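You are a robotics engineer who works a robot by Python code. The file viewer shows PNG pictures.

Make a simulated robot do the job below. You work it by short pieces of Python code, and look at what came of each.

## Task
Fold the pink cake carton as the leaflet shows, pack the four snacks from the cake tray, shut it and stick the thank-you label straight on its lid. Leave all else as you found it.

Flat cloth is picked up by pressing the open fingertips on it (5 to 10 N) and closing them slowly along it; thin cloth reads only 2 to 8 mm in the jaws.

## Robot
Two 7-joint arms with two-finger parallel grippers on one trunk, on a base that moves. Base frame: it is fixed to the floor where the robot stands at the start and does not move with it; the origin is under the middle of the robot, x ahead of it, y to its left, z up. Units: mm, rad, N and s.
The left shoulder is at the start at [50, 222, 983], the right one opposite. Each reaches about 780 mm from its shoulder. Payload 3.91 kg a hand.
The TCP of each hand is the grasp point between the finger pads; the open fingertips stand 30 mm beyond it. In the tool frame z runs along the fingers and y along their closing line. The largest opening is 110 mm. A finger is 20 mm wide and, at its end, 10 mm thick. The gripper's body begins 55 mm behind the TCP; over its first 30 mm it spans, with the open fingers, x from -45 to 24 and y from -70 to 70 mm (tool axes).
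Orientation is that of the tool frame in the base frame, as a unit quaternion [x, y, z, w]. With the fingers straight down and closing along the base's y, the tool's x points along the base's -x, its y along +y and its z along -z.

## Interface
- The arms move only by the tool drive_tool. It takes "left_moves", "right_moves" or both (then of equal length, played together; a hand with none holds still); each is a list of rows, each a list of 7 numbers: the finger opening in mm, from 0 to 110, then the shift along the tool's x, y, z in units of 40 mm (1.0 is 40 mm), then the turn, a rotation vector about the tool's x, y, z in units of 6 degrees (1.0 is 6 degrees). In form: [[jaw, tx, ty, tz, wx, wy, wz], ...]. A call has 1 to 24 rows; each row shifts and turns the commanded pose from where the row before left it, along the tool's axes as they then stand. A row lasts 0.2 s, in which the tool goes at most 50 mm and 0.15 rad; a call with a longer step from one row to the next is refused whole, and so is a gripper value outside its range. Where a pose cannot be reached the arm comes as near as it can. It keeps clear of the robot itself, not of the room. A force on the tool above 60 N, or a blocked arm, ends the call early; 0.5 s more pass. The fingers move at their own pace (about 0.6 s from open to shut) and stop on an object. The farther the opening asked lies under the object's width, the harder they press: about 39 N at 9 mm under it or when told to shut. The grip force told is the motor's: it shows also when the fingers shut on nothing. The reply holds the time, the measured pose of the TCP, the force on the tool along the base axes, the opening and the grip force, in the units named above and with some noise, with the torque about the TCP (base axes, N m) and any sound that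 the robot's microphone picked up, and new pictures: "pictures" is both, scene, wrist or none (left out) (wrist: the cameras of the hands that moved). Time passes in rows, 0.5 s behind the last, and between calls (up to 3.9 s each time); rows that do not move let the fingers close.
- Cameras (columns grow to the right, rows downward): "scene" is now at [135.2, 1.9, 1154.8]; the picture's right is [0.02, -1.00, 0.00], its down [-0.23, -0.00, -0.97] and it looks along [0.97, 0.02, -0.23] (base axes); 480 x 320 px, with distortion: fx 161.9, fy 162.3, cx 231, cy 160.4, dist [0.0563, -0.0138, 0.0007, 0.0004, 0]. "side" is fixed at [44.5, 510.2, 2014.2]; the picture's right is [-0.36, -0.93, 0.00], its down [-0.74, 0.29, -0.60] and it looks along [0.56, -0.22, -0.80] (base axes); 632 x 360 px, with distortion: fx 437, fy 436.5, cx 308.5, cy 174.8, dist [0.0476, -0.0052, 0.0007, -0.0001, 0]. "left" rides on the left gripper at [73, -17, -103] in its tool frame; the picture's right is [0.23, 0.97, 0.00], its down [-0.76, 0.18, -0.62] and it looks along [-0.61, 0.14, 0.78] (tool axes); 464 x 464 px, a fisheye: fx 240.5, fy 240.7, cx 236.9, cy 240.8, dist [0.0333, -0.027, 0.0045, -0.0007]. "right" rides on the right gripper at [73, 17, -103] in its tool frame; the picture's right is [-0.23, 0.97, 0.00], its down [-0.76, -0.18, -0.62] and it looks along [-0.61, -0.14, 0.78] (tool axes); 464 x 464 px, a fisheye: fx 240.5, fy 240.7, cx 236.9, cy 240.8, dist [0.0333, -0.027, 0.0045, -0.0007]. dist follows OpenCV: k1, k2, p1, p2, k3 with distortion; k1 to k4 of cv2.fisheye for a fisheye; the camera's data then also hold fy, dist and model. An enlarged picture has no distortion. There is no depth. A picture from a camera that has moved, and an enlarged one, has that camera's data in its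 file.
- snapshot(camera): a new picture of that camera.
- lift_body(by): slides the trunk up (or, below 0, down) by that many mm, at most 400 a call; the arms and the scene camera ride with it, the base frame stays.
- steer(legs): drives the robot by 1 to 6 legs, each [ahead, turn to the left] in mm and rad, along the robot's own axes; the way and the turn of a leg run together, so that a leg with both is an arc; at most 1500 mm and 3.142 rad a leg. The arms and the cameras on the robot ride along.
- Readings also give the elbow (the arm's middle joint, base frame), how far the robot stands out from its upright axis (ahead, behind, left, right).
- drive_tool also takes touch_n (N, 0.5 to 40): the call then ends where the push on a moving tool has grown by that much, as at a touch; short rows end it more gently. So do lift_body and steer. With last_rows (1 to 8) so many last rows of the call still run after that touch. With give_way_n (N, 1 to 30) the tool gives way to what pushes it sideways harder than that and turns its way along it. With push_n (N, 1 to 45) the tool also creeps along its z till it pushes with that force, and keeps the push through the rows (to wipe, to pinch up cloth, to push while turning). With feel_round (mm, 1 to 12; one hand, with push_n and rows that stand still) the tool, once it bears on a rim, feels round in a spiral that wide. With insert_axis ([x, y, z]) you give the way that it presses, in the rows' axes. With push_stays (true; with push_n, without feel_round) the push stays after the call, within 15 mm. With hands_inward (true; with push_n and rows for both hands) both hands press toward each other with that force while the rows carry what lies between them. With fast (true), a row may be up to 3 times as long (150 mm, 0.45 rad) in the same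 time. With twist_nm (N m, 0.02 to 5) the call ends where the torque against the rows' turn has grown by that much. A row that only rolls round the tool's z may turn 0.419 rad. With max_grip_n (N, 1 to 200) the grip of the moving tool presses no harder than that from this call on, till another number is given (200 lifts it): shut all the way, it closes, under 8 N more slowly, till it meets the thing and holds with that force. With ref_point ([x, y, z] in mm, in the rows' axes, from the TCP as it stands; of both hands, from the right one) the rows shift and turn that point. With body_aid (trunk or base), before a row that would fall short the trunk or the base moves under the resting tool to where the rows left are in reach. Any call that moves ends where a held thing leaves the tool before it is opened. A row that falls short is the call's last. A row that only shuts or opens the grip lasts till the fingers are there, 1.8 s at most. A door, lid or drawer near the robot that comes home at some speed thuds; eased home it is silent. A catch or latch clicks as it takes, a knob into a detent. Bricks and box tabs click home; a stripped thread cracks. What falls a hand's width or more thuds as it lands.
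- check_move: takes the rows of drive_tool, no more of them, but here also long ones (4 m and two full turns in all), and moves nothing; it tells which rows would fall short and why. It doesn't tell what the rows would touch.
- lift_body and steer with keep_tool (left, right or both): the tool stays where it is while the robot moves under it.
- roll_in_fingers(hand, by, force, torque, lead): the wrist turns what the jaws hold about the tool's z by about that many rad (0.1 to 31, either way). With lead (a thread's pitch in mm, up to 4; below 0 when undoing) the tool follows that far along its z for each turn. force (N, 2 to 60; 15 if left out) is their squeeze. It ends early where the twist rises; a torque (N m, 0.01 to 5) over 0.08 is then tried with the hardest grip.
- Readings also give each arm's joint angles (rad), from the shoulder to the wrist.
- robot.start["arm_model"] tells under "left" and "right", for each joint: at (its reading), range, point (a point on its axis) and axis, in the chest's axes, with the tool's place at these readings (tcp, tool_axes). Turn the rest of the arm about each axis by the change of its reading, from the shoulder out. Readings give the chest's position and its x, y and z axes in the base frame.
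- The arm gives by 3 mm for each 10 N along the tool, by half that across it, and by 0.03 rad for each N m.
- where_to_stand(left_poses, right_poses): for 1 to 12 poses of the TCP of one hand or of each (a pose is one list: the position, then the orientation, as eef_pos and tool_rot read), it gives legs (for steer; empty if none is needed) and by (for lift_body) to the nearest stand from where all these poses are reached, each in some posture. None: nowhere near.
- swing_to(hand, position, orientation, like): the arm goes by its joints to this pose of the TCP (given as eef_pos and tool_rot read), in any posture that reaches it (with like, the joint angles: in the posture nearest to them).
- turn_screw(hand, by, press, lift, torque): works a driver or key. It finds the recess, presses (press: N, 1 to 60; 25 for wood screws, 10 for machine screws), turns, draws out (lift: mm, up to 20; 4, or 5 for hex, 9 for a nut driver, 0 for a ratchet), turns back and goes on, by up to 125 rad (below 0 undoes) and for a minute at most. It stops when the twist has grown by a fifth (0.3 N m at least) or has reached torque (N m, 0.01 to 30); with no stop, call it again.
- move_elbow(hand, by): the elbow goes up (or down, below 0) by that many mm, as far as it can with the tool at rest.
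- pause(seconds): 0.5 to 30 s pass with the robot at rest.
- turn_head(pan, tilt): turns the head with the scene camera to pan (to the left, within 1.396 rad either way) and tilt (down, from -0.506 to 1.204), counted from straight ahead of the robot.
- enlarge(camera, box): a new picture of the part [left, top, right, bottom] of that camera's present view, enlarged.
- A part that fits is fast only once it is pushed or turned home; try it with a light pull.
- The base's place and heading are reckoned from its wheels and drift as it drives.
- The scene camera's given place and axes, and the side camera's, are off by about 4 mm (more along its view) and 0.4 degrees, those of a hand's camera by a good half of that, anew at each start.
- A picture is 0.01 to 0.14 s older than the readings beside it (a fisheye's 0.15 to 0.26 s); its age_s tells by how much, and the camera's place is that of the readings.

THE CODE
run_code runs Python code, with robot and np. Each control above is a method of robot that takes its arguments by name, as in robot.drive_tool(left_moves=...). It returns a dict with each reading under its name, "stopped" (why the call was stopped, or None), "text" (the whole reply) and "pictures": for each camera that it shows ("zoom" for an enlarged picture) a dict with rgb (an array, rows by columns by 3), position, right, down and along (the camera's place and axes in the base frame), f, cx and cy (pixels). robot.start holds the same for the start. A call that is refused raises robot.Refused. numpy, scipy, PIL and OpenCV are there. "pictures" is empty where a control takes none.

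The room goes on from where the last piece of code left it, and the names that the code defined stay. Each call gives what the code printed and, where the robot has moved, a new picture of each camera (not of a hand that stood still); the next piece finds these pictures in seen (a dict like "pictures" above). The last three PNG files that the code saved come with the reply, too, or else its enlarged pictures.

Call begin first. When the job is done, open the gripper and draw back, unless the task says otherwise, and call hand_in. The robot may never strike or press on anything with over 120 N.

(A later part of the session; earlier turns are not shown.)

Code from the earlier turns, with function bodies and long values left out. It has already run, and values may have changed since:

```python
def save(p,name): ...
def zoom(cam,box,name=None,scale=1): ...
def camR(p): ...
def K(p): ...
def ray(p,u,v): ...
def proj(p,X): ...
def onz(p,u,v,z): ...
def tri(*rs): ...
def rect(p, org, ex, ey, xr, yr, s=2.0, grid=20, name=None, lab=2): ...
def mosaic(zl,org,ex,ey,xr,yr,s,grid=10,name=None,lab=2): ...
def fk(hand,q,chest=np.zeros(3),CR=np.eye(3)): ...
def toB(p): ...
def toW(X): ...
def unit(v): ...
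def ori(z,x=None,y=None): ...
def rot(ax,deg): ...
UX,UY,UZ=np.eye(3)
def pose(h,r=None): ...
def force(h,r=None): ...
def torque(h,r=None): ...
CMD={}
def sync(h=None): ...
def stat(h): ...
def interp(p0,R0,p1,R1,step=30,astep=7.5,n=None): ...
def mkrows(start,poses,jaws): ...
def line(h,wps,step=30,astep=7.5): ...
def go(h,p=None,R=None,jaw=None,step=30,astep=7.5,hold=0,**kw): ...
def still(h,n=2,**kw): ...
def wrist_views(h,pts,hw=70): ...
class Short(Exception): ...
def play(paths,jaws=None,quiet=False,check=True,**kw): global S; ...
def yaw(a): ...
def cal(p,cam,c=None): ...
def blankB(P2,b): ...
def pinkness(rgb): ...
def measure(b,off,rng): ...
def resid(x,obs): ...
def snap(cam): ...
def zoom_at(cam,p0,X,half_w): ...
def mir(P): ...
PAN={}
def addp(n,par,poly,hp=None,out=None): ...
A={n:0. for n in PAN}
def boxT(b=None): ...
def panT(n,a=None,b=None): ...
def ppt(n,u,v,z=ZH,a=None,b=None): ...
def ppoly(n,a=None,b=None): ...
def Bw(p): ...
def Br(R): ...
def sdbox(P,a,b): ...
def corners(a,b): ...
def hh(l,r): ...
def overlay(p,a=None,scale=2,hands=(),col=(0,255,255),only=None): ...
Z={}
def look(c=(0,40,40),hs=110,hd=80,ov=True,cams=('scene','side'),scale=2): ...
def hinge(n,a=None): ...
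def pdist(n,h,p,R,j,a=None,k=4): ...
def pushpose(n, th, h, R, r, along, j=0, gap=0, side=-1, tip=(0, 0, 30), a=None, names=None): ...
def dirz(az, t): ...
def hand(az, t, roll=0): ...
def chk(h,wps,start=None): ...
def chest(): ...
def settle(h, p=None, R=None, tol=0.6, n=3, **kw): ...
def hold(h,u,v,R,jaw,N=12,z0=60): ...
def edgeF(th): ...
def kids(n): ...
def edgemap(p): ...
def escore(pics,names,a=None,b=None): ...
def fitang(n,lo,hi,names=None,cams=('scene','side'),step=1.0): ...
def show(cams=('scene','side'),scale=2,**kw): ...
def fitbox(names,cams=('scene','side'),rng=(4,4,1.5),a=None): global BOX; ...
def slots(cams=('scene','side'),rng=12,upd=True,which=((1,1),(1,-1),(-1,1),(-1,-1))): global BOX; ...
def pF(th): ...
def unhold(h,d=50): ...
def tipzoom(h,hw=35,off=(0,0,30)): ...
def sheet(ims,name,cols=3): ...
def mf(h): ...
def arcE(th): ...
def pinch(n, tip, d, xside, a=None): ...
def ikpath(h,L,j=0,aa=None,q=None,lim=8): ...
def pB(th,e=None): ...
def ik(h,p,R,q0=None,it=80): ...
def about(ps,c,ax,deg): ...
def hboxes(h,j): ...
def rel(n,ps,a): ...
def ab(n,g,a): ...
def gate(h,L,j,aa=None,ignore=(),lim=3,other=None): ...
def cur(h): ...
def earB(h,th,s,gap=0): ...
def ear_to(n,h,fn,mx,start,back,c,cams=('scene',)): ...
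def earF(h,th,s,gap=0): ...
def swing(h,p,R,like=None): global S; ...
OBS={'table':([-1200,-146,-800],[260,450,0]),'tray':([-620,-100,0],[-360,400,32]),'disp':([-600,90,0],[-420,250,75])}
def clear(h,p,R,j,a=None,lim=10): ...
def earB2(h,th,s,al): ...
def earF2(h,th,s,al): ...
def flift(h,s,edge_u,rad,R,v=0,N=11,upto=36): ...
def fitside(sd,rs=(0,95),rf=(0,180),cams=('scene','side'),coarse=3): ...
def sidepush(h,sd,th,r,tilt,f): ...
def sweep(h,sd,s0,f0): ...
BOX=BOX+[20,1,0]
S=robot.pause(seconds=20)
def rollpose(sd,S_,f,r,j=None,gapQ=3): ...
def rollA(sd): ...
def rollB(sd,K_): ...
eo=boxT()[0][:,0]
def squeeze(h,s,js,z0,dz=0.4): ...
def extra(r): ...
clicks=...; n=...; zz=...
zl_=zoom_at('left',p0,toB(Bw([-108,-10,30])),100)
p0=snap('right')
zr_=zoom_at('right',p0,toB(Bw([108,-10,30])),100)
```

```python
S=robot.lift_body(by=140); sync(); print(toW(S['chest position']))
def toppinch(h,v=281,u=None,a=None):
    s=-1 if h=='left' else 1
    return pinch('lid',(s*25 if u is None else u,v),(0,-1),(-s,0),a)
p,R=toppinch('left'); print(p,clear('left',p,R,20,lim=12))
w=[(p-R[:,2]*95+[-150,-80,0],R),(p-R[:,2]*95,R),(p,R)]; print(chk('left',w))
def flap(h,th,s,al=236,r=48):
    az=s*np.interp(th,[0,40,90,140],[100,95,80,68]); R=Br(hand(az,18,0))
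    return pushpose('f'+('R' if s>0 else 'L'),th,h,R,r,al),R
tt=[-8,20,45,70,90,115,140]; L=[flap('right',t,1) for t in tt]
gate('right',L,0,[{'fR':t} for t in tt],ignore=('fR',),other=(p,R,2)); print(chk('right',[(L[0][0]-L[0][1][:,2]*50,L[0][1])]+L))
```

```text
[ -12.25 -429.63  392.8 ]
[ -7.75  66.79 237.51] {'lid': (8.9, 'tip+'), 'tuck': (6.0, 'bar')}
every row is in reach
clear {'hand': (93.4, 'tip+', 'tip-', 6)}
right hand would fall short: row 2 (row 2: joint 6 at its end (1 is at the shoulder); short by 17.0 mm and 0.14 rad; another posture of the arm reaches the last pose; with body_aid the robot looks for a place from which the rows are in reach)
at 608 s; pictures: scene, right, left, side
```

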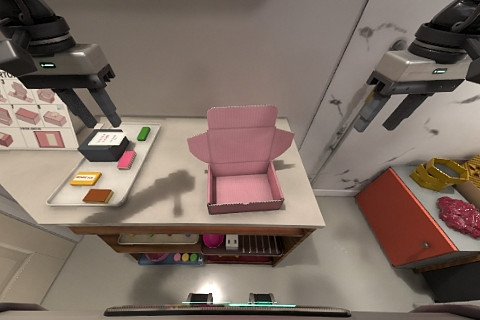

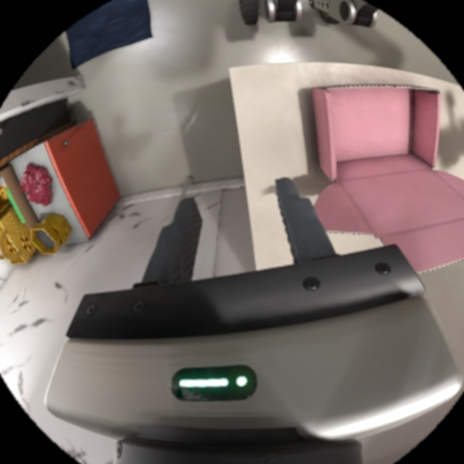

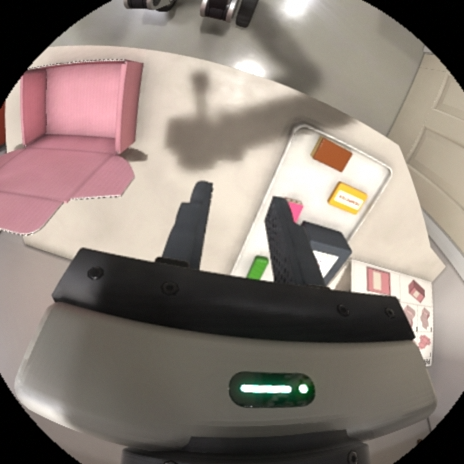

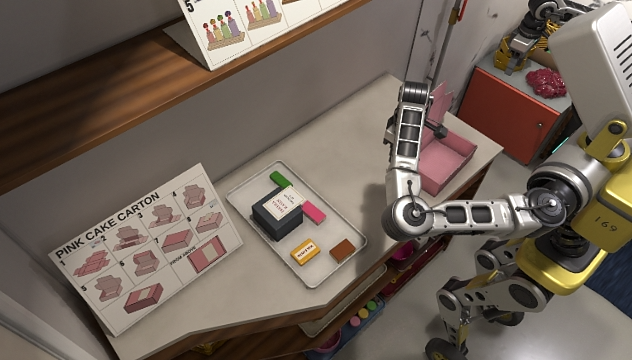

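```python
def flap(h,th,s,al=236,r=48):
    az=s*np.interp(th,[0,40,90,140],[84,84,76,66]); R=Br(hand(az,18,0))
    return pushpose('f'+('R' if s>0 else 'L'),th,h,R,r,al),R
look((25,70,170),100,70); fitang('B',80,95,step=0.5,names=['B','lid','tuck']); fitang('lid',-10,10,step=0.5)
p,R=toppinch('left')
L=line('left',[(p-R[:,2]*95+[-150,-80,0],R),(p-R[:,2]*95,R)]); assert gate('left',L,24,lim=5)
play({'left':L},{'left':24}); settle('left',p-R[:,2]*92,R,n=1)
go('left',p,R,step=12)
Z['left']=snap('left'); show(('left',))
play({'left':[CMD['left']]*5},{'left':0},max_grip_n=25)
Lf=[flap('right',t,1) for t in (-10,20,45,90,140)]
w=[([300,0,250],hand(60,55,0)),(Lf[0][0]-Lf[0][1][:,2]*55,Lf[0][1])]; print(chk('right',w+Lf))
```

```text
B 87.0 score 0.357 median 0.226
lid -0.5 score 0.372 median 0.199
clear {'tuck': (14.6, 'tip-', 16)}
L p=[ -8.6  69.7 336.1] z=[ 0.01 -0.06 -1.  ] x=[1.   0.09 0.  ] F=[-0.6  0.1  0.6] T=[0.01 0.01 0.  ] open=24.2 g=0.0 q=[ 1.83  0.07 -1.54  1.03 -1.32  1.76 -0.49]
L p=[ -8.3  72.3 329.1] z=[-0.   -0.07 -1.  ] x=[ 1.    0.09 -0.01] F=[0.1 0.1 0.4] T=[ 0.    0.01 -0.01] open=24.2 g=0.0 q=[ 1.82  0.06 -1.55  1.02 -1.32  1.76 -0.5 ]
L p=[ -6.8  62.9 237.3] z=[ 0.01 -0.06 -1.  ] x=[1.   0.09 0.  ] F=[-0.7 -0.2  0.3] T=[-0.   -0.03  0.01] open=24.2 g=0.0 q=[ 1.67  0.12 -1.62  1.18 -1.41  1.59 -0.42]
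  >> lFm [-0.1   0.16 -0.07] | rFm [0.07 0.06 0.01]
L p=[ -6.5  64.  237.7] z=[ 0.01 -0.06 -1.  ] x=[1.   0.09 0.  ] F=[-0.6  0.7  0.1] T=[ 0.   -0.02  0.03] open=2.6 g=22.7 q=[ 1.67  0.11 -1.62  1.18 -1.41  1.59 -0.42]
every row is in reach
at 618 s; pictures: scene, left, side, b.png, a.png
```

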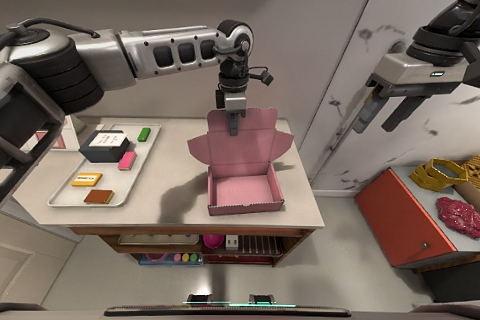

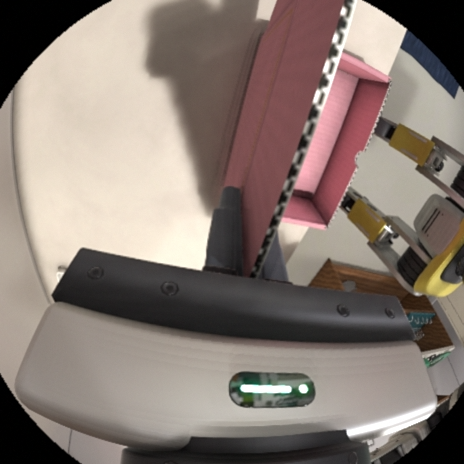

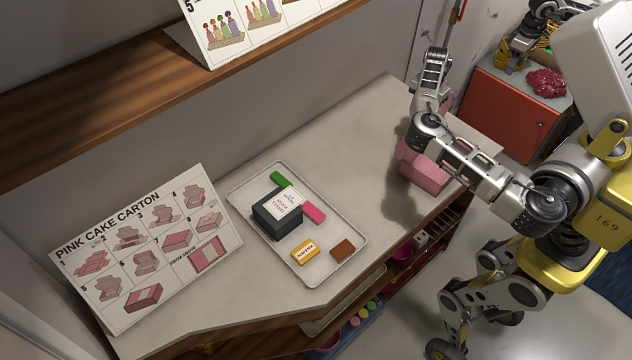

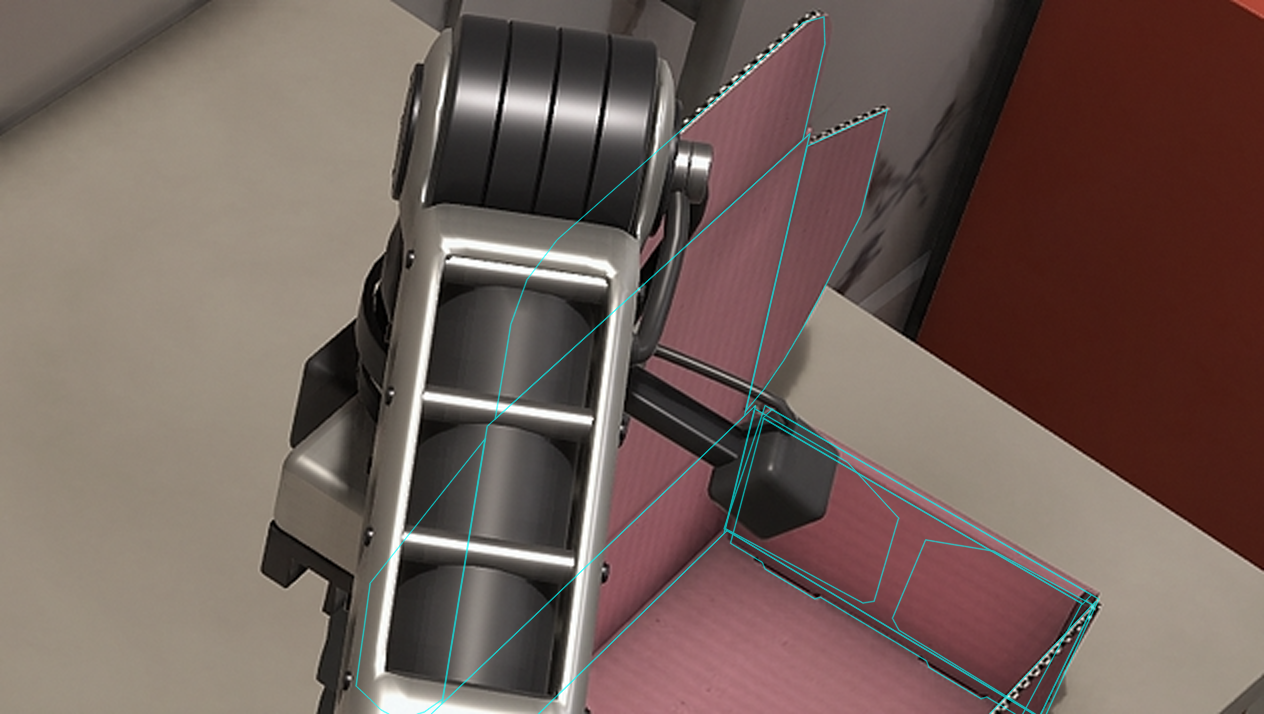

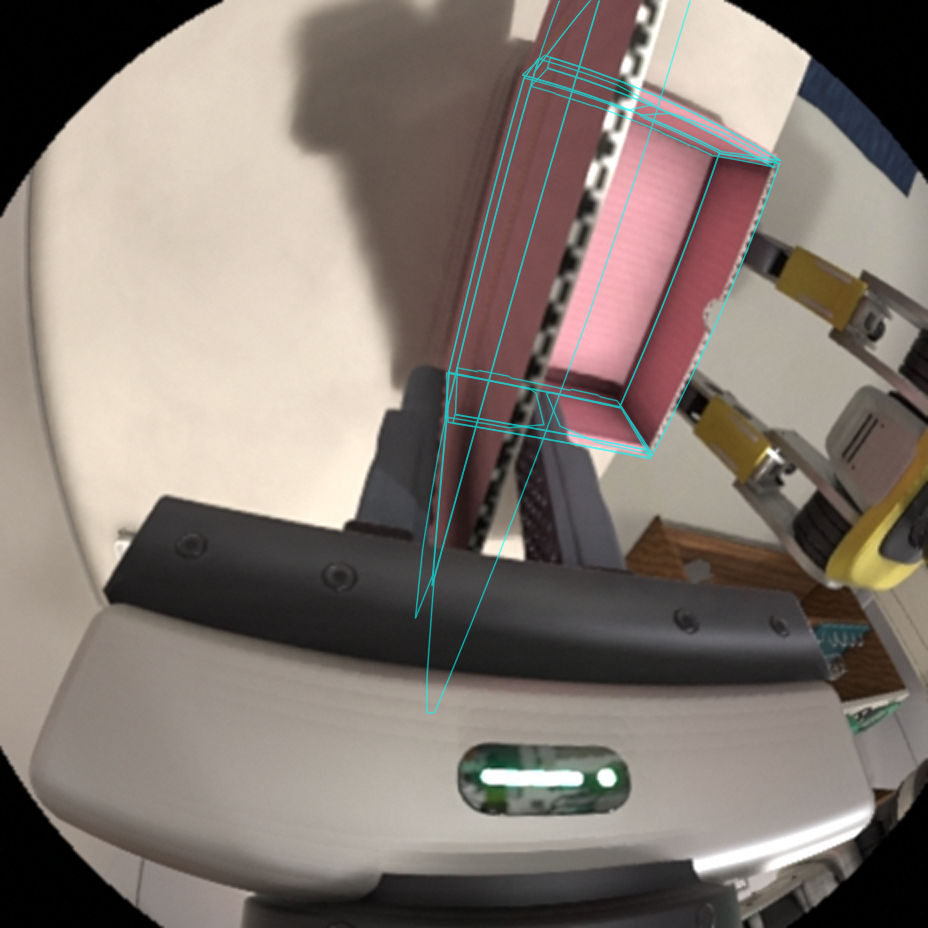

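```python
print(A); print(BOX)
stat('left'); stat('right')
show(['scene','side','left','right'])
```

```text
{'floor': 0.0, 'F': 89.0, 'B': 87.0, 'lid': -0.5, 'tuck': 0.0, 'eFR': 90, 'eBR': 90, 'SR': 90, 'TR': 90, 'IR': 90, 'fR': 0.0, 'eFL': 90, 'eBL': 90, 'SL': 90, 'TL': 90, 'IL': 90, 'fL': 0.0}
[ 24.91 -20.61   4.95]
L p=[ -6.5  64.  237.7] z=[ 0.01 -0.06 -1.  ] x=[1.   0.09 0.  ] F=[-0.6  0.7  0.1] T=[ 0.   -0.02  0.03] open=2.6 g=22.7 q=[ 1.67  0.11 -1.62  1.18 -1.41  1.59 -0.42]
R p=[279.9 -37.2 329.1] z=[-0.  0. -1.] x=[ 0.08 -1.   -0.  ] F=[-1.2 -0.9  0.1] T=[0.02 0.02 0.  ] open=50.1 g=0.0 q=[ 1.72  1.13 -1.34  1.92 -1.37  1.89 -2.39]
at 618 s; pictures: a.png, b.png, c.png
```

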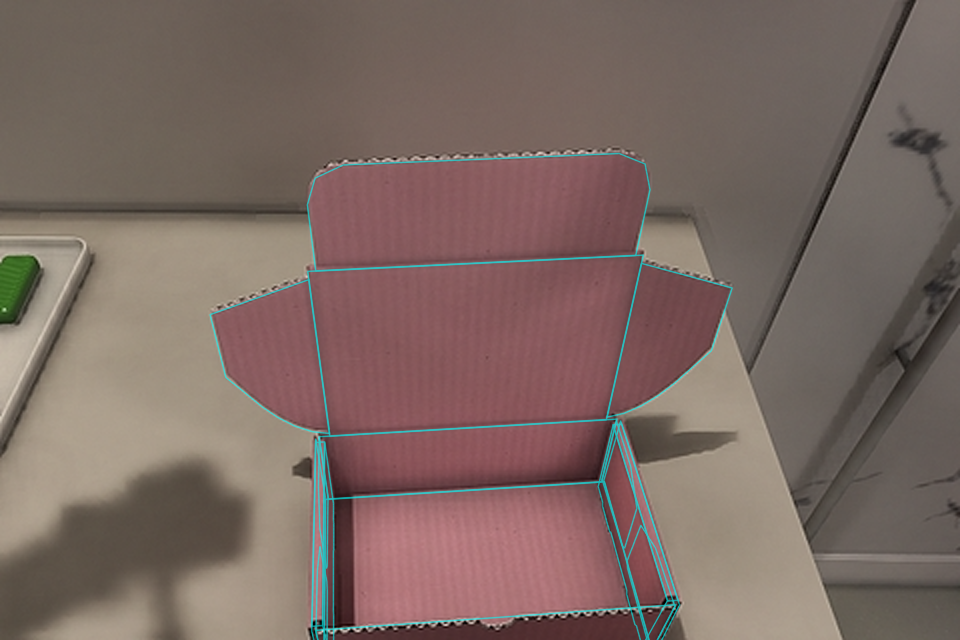

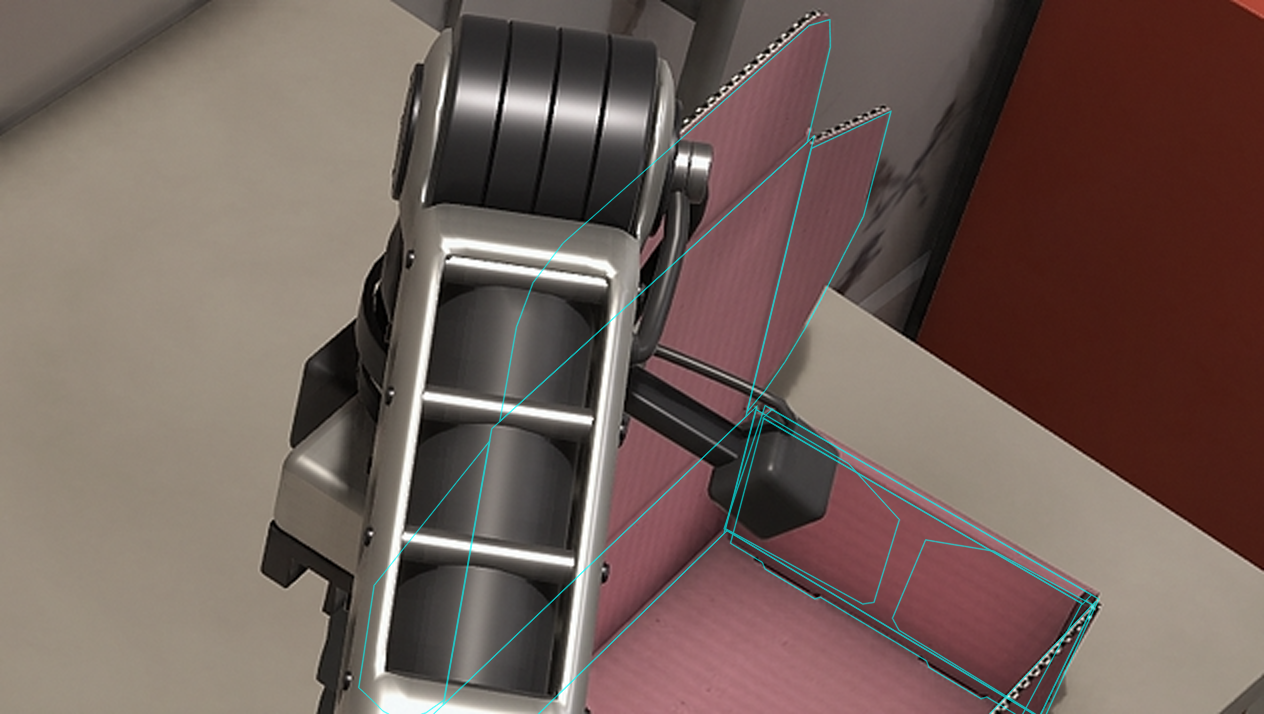

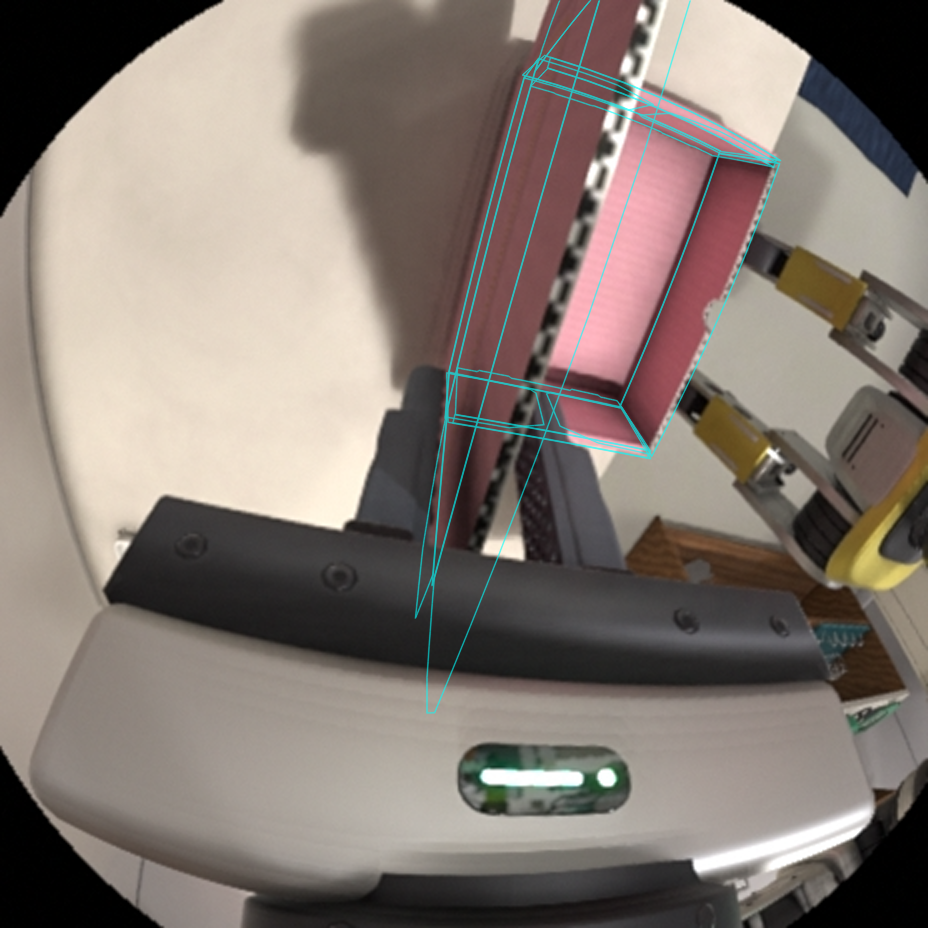

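```python
print(OBS); print({k:{kk:vv for kk,vv in v.items()} for k,v in PAN.items() if k in('lid','tuck','fR','B','F')})
look((0,40,130),140,110)
```

```text
{'table': ([-1200, -130, -800], [275, 450, 0]), 'tray': ([-620, -100, 0], [-360, 400, 32]), 'disp': ([-600, 90, 0], [-420, 250, 75])}
{'F': {'par': 'floor', 'poly': array([[-110.7, -147.8],
       [ 110.7, -147.8],
       [ 110.7,  -74. ],
       [-110.7,  -74. ]]), 'hp': (0, -74), 'out': (0, -1)}, 'B': {'par': 'floor', 'poly': array([[-110.7,   74. ],
       [ 110.7,   74. ],
       [ 110.7,  147.3],
       [-110.7,  147.3]]), 'hp': (0, 74), 'out': (0, 1)}, 'lid': {'par': 'B', 'poly': array([[-102.8,  147.3],
       [ 102.8,  147.3],
       [ 102.8,  291.5],
       [-102.8,  291.5]]), 'hp': (0, 147.3), 'out': (0, 1)}, 'tuck': {'par': 'lid', 'poly': array([[-98. , 291.5],
       [ 98. , 291.5],
       [ 98. , 336. ],
       [ 92. , 352. ],
       [ 76. , 359. ],
       [-76. , 359. ],
       [-92. , 352. ],
       [-98. , 336. ]]), 'hp': (0, 291.5), 'out': (0, 1)}, 'fR': {'par': 'lid', 'poly': array([[102.8, 150. ],
       [115. , 153. ],
       [127. , 160. ],
       [138. , 170. ],
       [147. , 181. ],
       [157. , 196. ],
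       [166.6, 210. ],
       [166.6, 263. ],
       [102.8, 285.5]]), 'hp': (102.8, 0), 'out': (1, 0)}}
at 618 s; pictures: a.png, b.png
```

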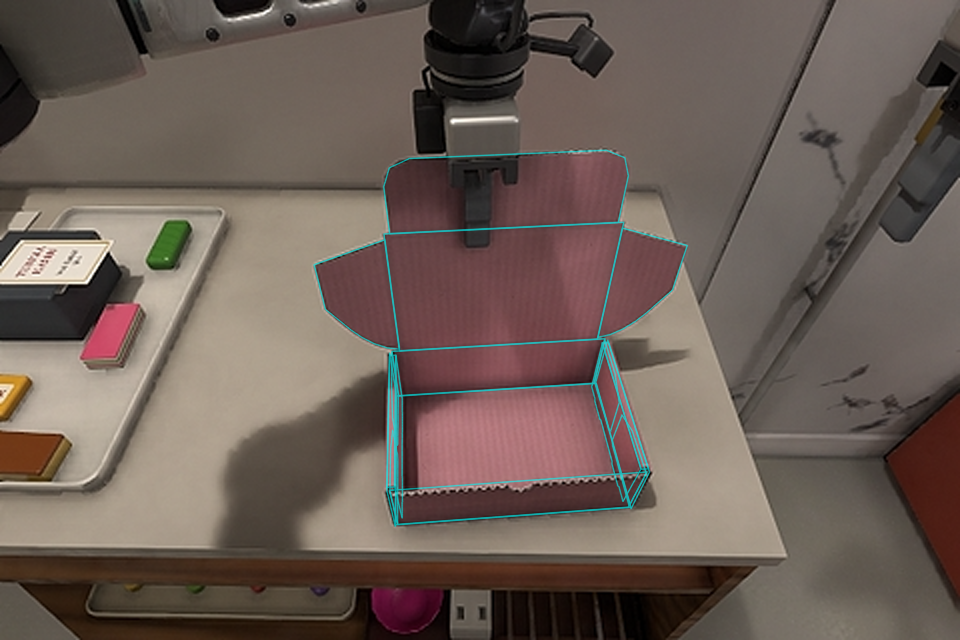

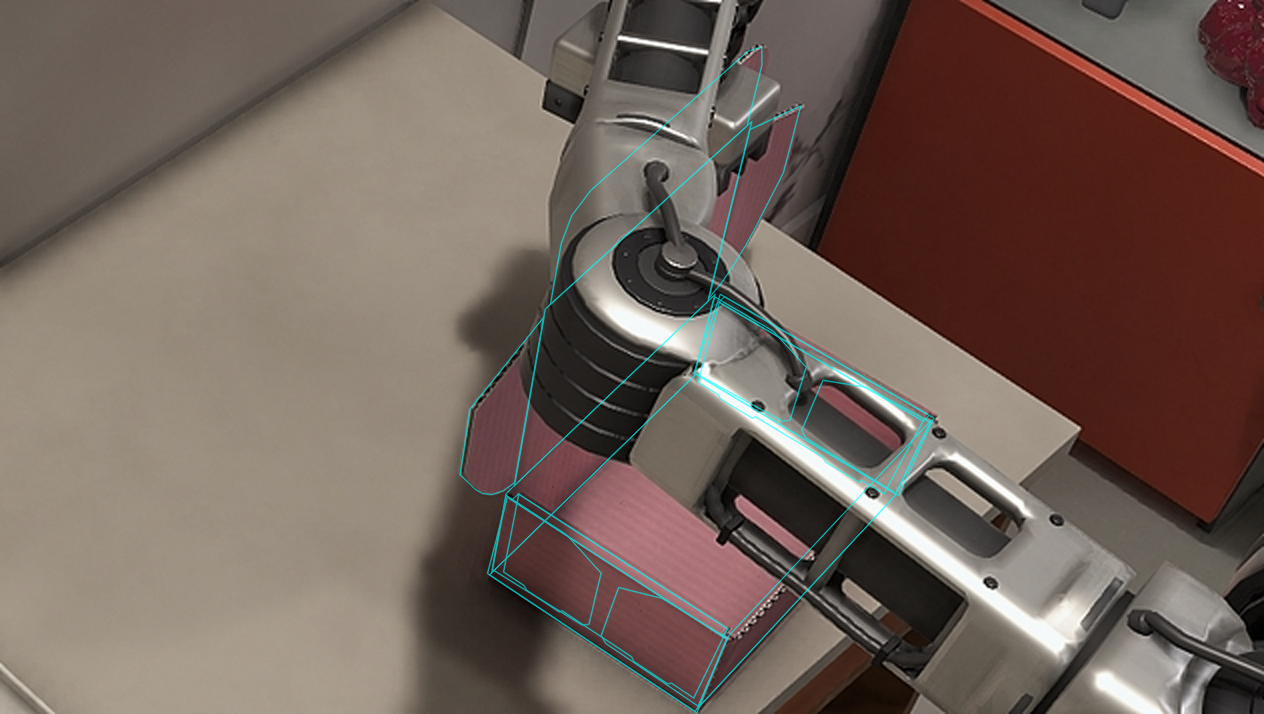

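```python
sync()
ths=[-10,0,10,20,32,45,60,75,90,102,114,124,132]
Lf=[flap('right',t,1) for t in ths]
w=[([300,0,250],hand(60,55,0)),(Lf[0][0]-Lf[0][1][:,2]*55,Lf[0][1])]
L=line('right',w)
gate('right',L,0,other=cur('left'))
gate('right',Lf,0,[{'fR':t} for t in ths],other=cur('left'))
for t,(p,R) in zip(ths,Lf): print(t,p.round(1),R[:,2].round(2))
play({'right':L},{'right':0})
go('right',*Lf[0],step=15)
look((100,60,150),90,80)
```

```text
clear {'hand': (160.7, 'cam', 'bar', 0)}
clear {'fR': (0.0, 'tip-', 0), 'hand': (98.2, 'tip+', 'tip+', 12)}
-10 [190.6  99.5 170.5] [-0.95  0.02 -0.31]
0 [195.3  88.5 171.2] [-0.95  0.02 -0.31]
10 [197.5  78.1 171.9] [-0.95  0.02 -0.31]
20 [198.1  69.5 172.4] [-0.95  0.02 -0.31]
32 [196.4  58.7 173. ] [-0.95  0.02 -0.31]
45 [192.2  47.6 173.7] [-0.95  0.03 -0.31]
60 [183.   34.6 174.3] [-0.95  0.07 -0.31]
75 [172.3  25.5 174.8] [-0.94  0.11 -0.31]
90 [158.1  19.5 175. ] [-0.94  0.15 -0.31]
102 [146.4  17.5 175. ] [-0.93  0.19 -0.31]
114 [136.6  17.5 174.8] [-0.92  0.23 -0.31]
124 [129.5  18.6 174.7] [-0.91  0.26 -0.31]
132 [124.   20.2 174.5] [-0.91  0.29 -0.31]
R p=[243.7  96.9 186.7] z=[-0.95  0.01 -0.3 ] x=[-0.3   0.    0.95] F=[0.6 0.6 0.4] T=[ 0.01  0.04 -0.01] open=0.0 g=29.1 q=[ 1.12  0.85 -1.29  0.92 -0.48  1.44 -1.77]
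R p=[188.4  99.1 168.9] z=[-0.95  0.01 -0.31] x=[-0.31  0.01  0.95] F=[ 0.4 -0.5 -0.1] T=[-0.01 -0.03 -0.02] open=0.0 g=28.6 q=[ 1.12  0.81 -1.35  1.04 -0.47  1.28 -1.74]
at 625 s; pictures: scene, right, side, a.png, b.png
```

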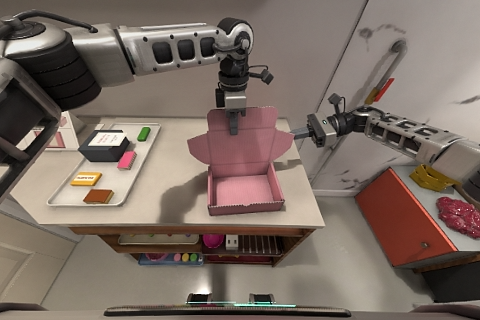

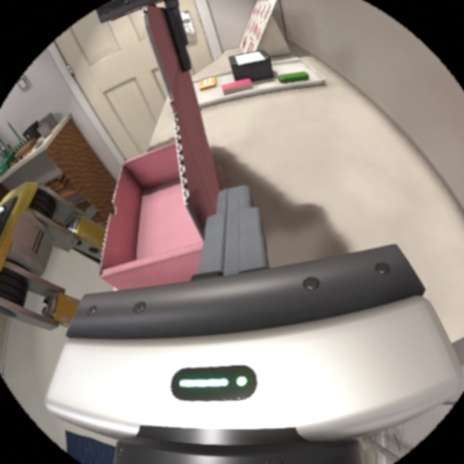

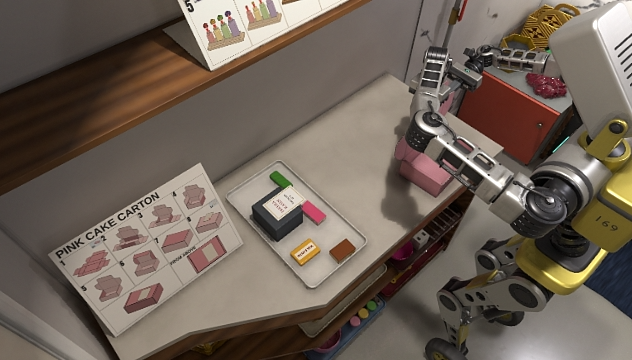

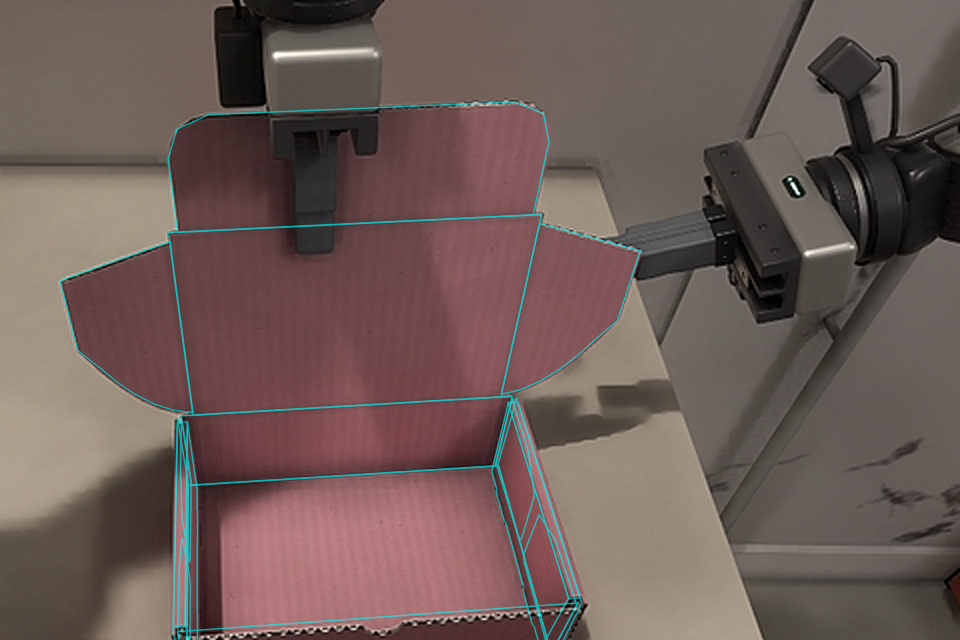

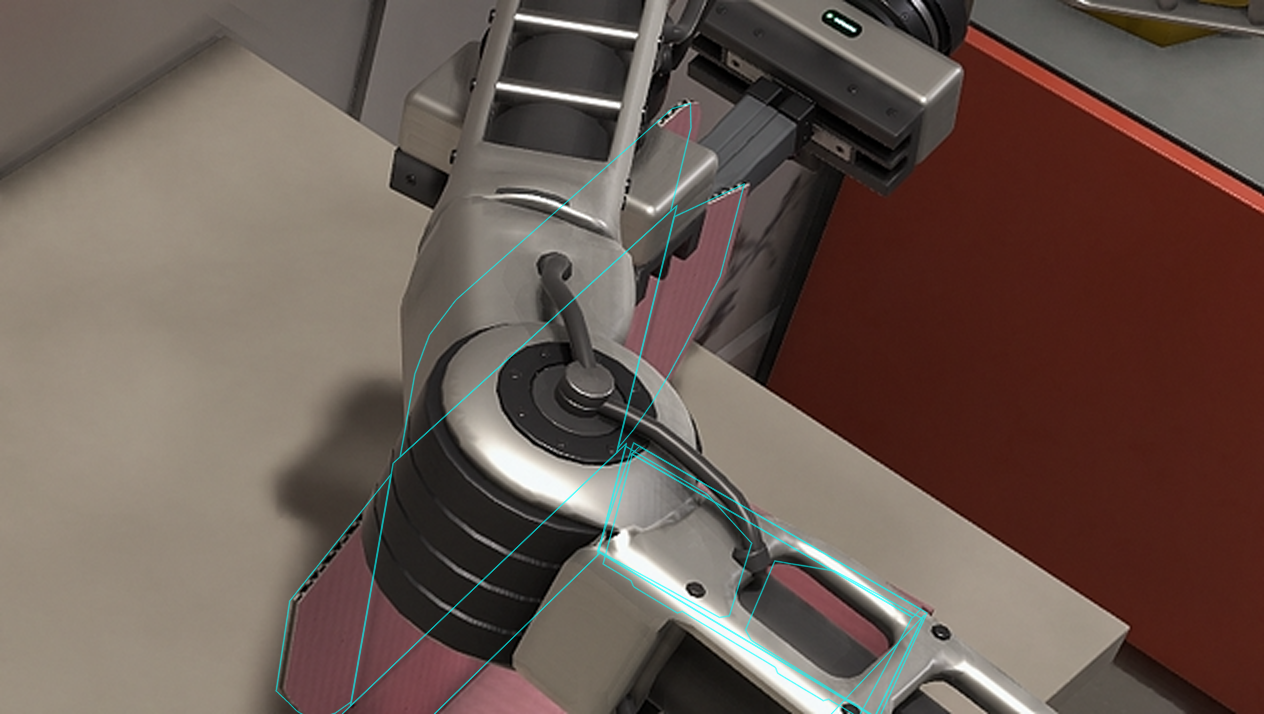

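```python
play({'right':Lf[1:9]+[Lf[8]]*3}); print(mf('right'),mf('left') if 'left_mean force' in S else None); stat('left')
A['fR']=90
look((100,40,150),90,80); fitang('fR',60,120); show()
```

```text
>> lFm [-1.56 -2.44  0.04] | rFm [1.29 1.99 0.57]
R p=[156.7  16.9 174.7] z=[-0.94  0.15 -0.31] x=[-0.31  0.05  0.95] F=[1.6 1.3 0.1] T=[-0.01  0.03 -0.05] open=0.0 g=28.2 q=[ 0.97  1.12 -1.33  1.67 -0.47  0.81 -1.65]
[1.29 1.99 0.57] [-1.56 -2.44  0.04]
L p=[ -7.5  63.4 236.5] z=[ 0.01 -0.06 -1.  ] x=[1.   0.07 0.  ] F=[-2.1 -2.2  1. ] T=[-0.14  0.05 -0.35] open=2.7 g=23.8 q=[ 1.69  0.11 -1.65  1.18 -1.38  1.58 -0.44]
fR 87.0 score 0.286 median 0.199
at 627 s; pictures: scene, right, side, a.png, b.png
```

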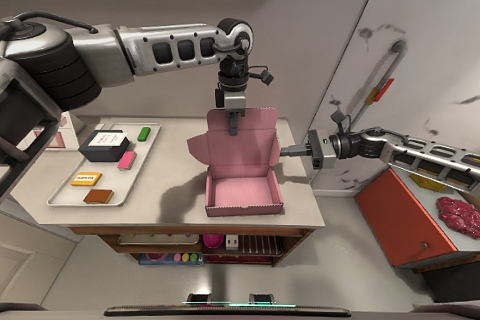

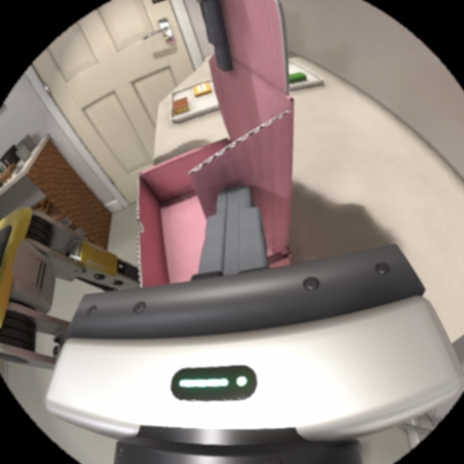

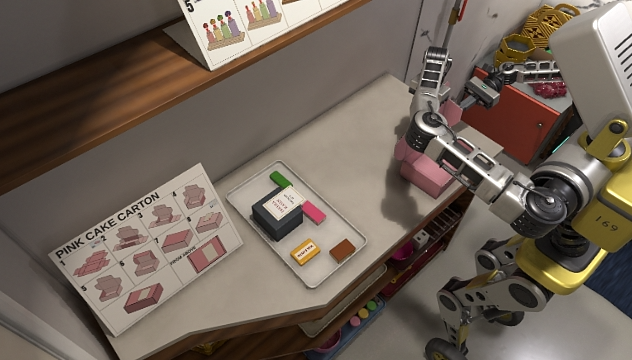

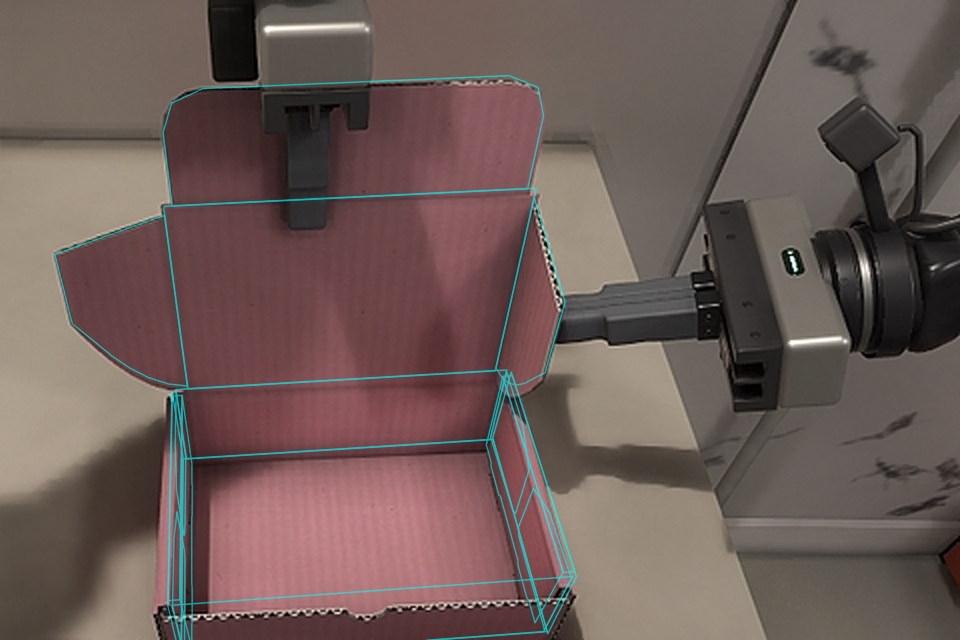

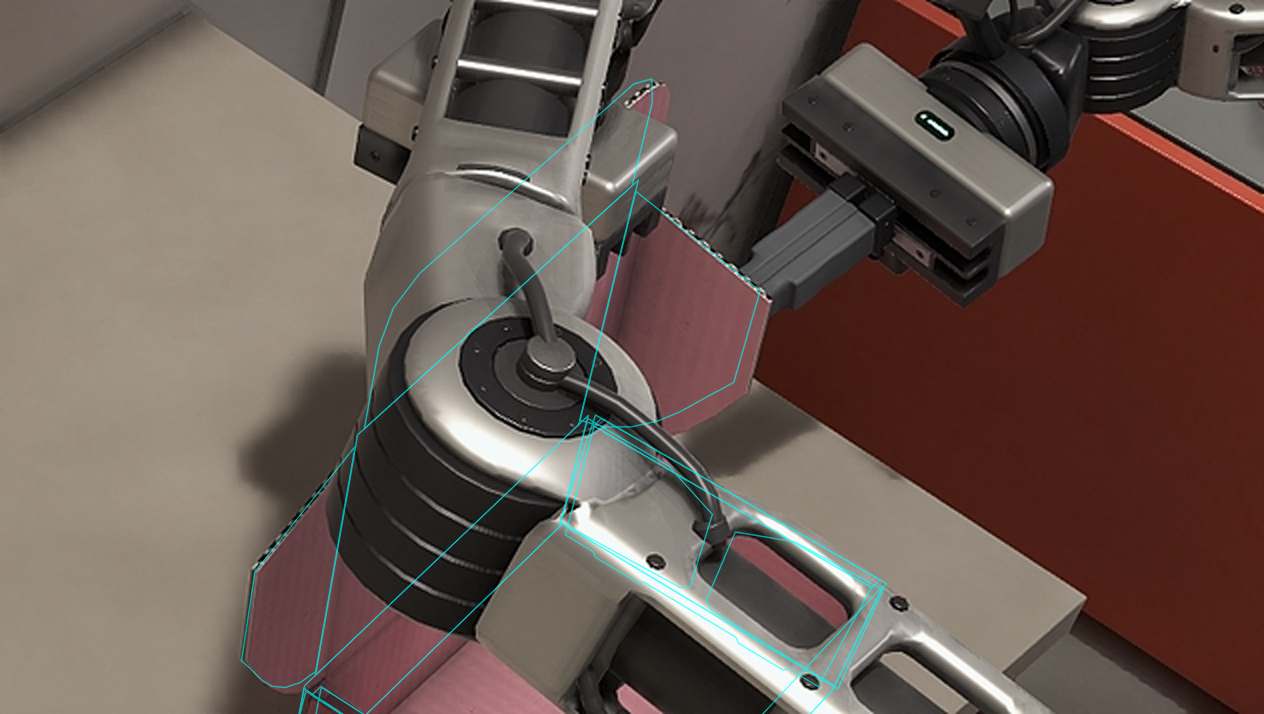

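```python
look((20,0,110),110,100)
for it in range(2):
    fitbox(['F','SR','SL','TR','TL','B','floor'],rng=(8,12,3))
    fitang('lid',-10,10,names=['lid','fL','tuck'],step=0.5); fitang('fR',60,120)
show()
```

```text
BOX [ 20.91 -31.11   2.97] 0.552
lid -3.0 score 0.35 median 0.202
fR 90.0 score 0.574 median 0.342
BOX [ 20.91 -31.11   2.97] 0.552
lid -3.0 score 0.35 median 0.202
fR 90.0 score 0.574 median 0.342
at 627 s; pictures: a.png, b.png
```

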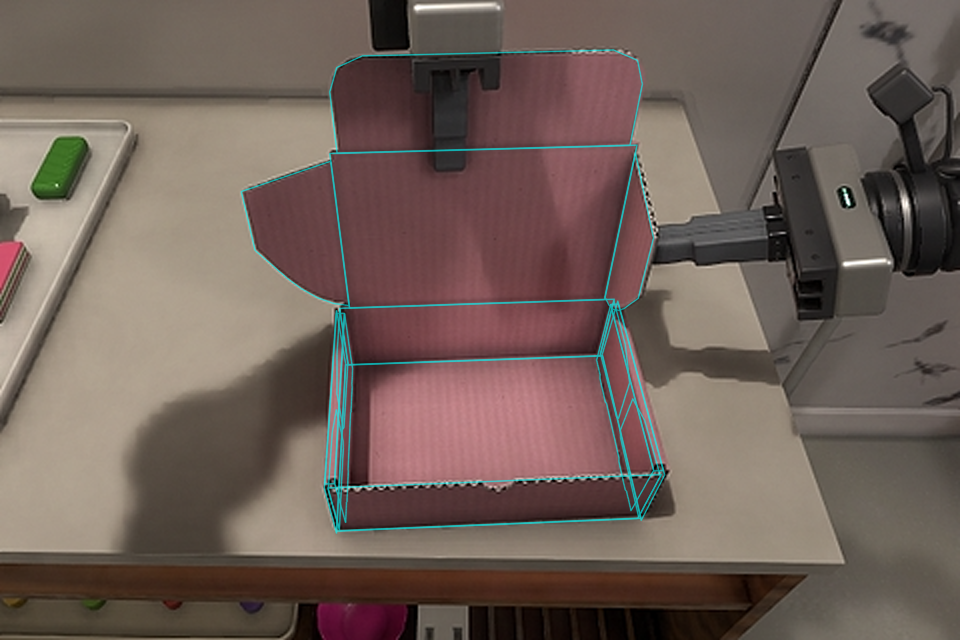

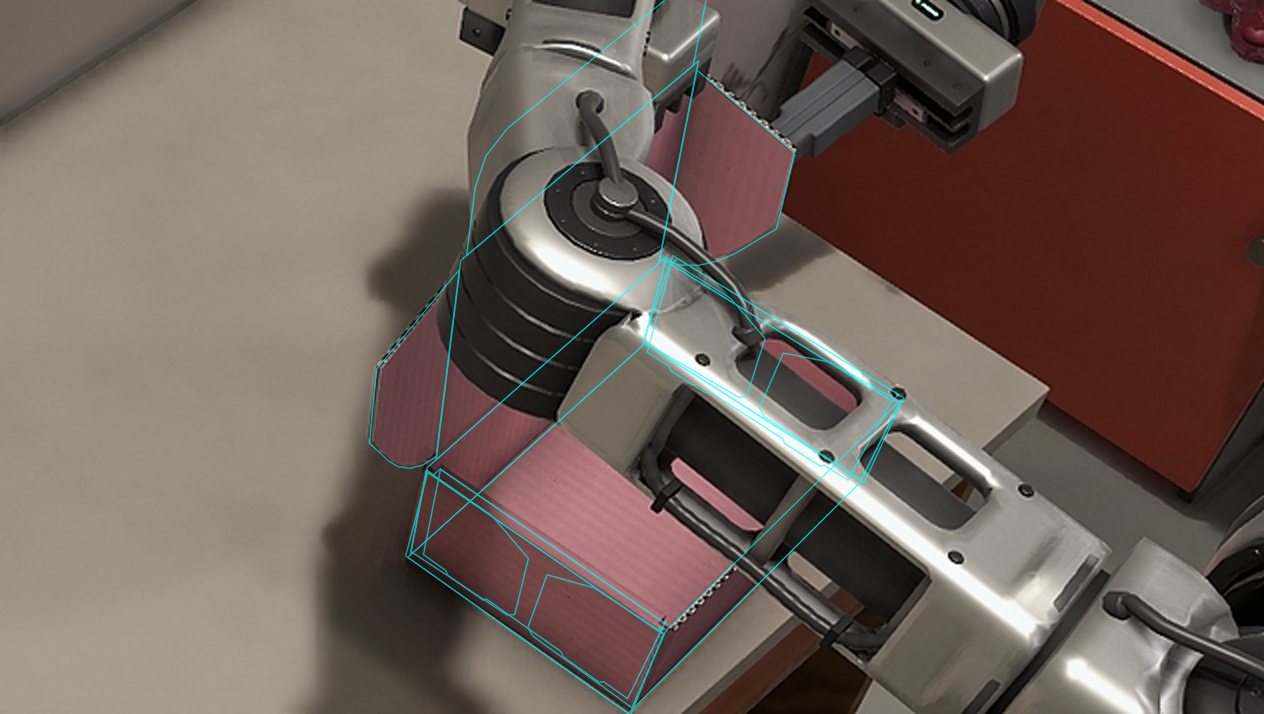

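```python
sync()
for r in (40,44,48,52): print(r, flap('right',90,1,r=r)[0].round(1))
print(CMD['right'][0].round(1))
ths=[96,104,112,120,127,133]
Lf=[flap('right',t,1,r=46) for t in ths]
gate('right',Lf,0,[{'fR':t} for t in ths],other=cur('left'))
play({'right':Lf+[Lf[-1]]*3}); stat('left')
A['fR']=133
look((60,10,130),90,90)
fitbox(['F','SR','SL','TR','TL','B','floor'],rng=(8,8,3)); fitang('lid',-10,10,names=['lid','fL','tuck'],step=0.5); fitang('fR',100,160); show()
```

```text
40 [154.4  16.3 175.9]
44 [154.6  12.3 176.3]
48 [154.8   8.4 176.8]
52 [155.    4.4 177.2]
[156.7  16.9 174.7]
clear {'fR': (0.1, 'tip-', 0), 'hand': (97.7, 'tip+', 'tip-', 5)}
  >> lFm [-2.93 -0.6   0.36] | rFm [2.88 0.4  0.21]
R p=[122.5  14.1 175.1] z=[-0.9   0.32 -0.31] x=[-0.29  0.1   0.95] F=[ 2.4  1.  -0.2] T=[ 0.02 -0.02 -0.04] open=0.0 g=28.5 q=[ 0.96  1.14 -1.37  1.88 -0.54  0.44 -1.52]
L p=[ -7.3  63.8 238.4] z=[ 0.   -0.06 -1.  ] x=[1.   0.08 0.  ] F=[-3.2 -0.2  0.7] T=[-0.04  0.06 -0.18] open=2.9 g=22.9 q=[ 1.69  0.11 -1.66  1.18 -1.38  1.58 -0.43]
BOX [ 23.41 -26.09   4.74] 0.482
lid -2.0 score 0.313 median 0.187
fR 131.0 score 0.413 median 0.237
at 629 s; pictures: scene, right, side, a.png, b.png
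```

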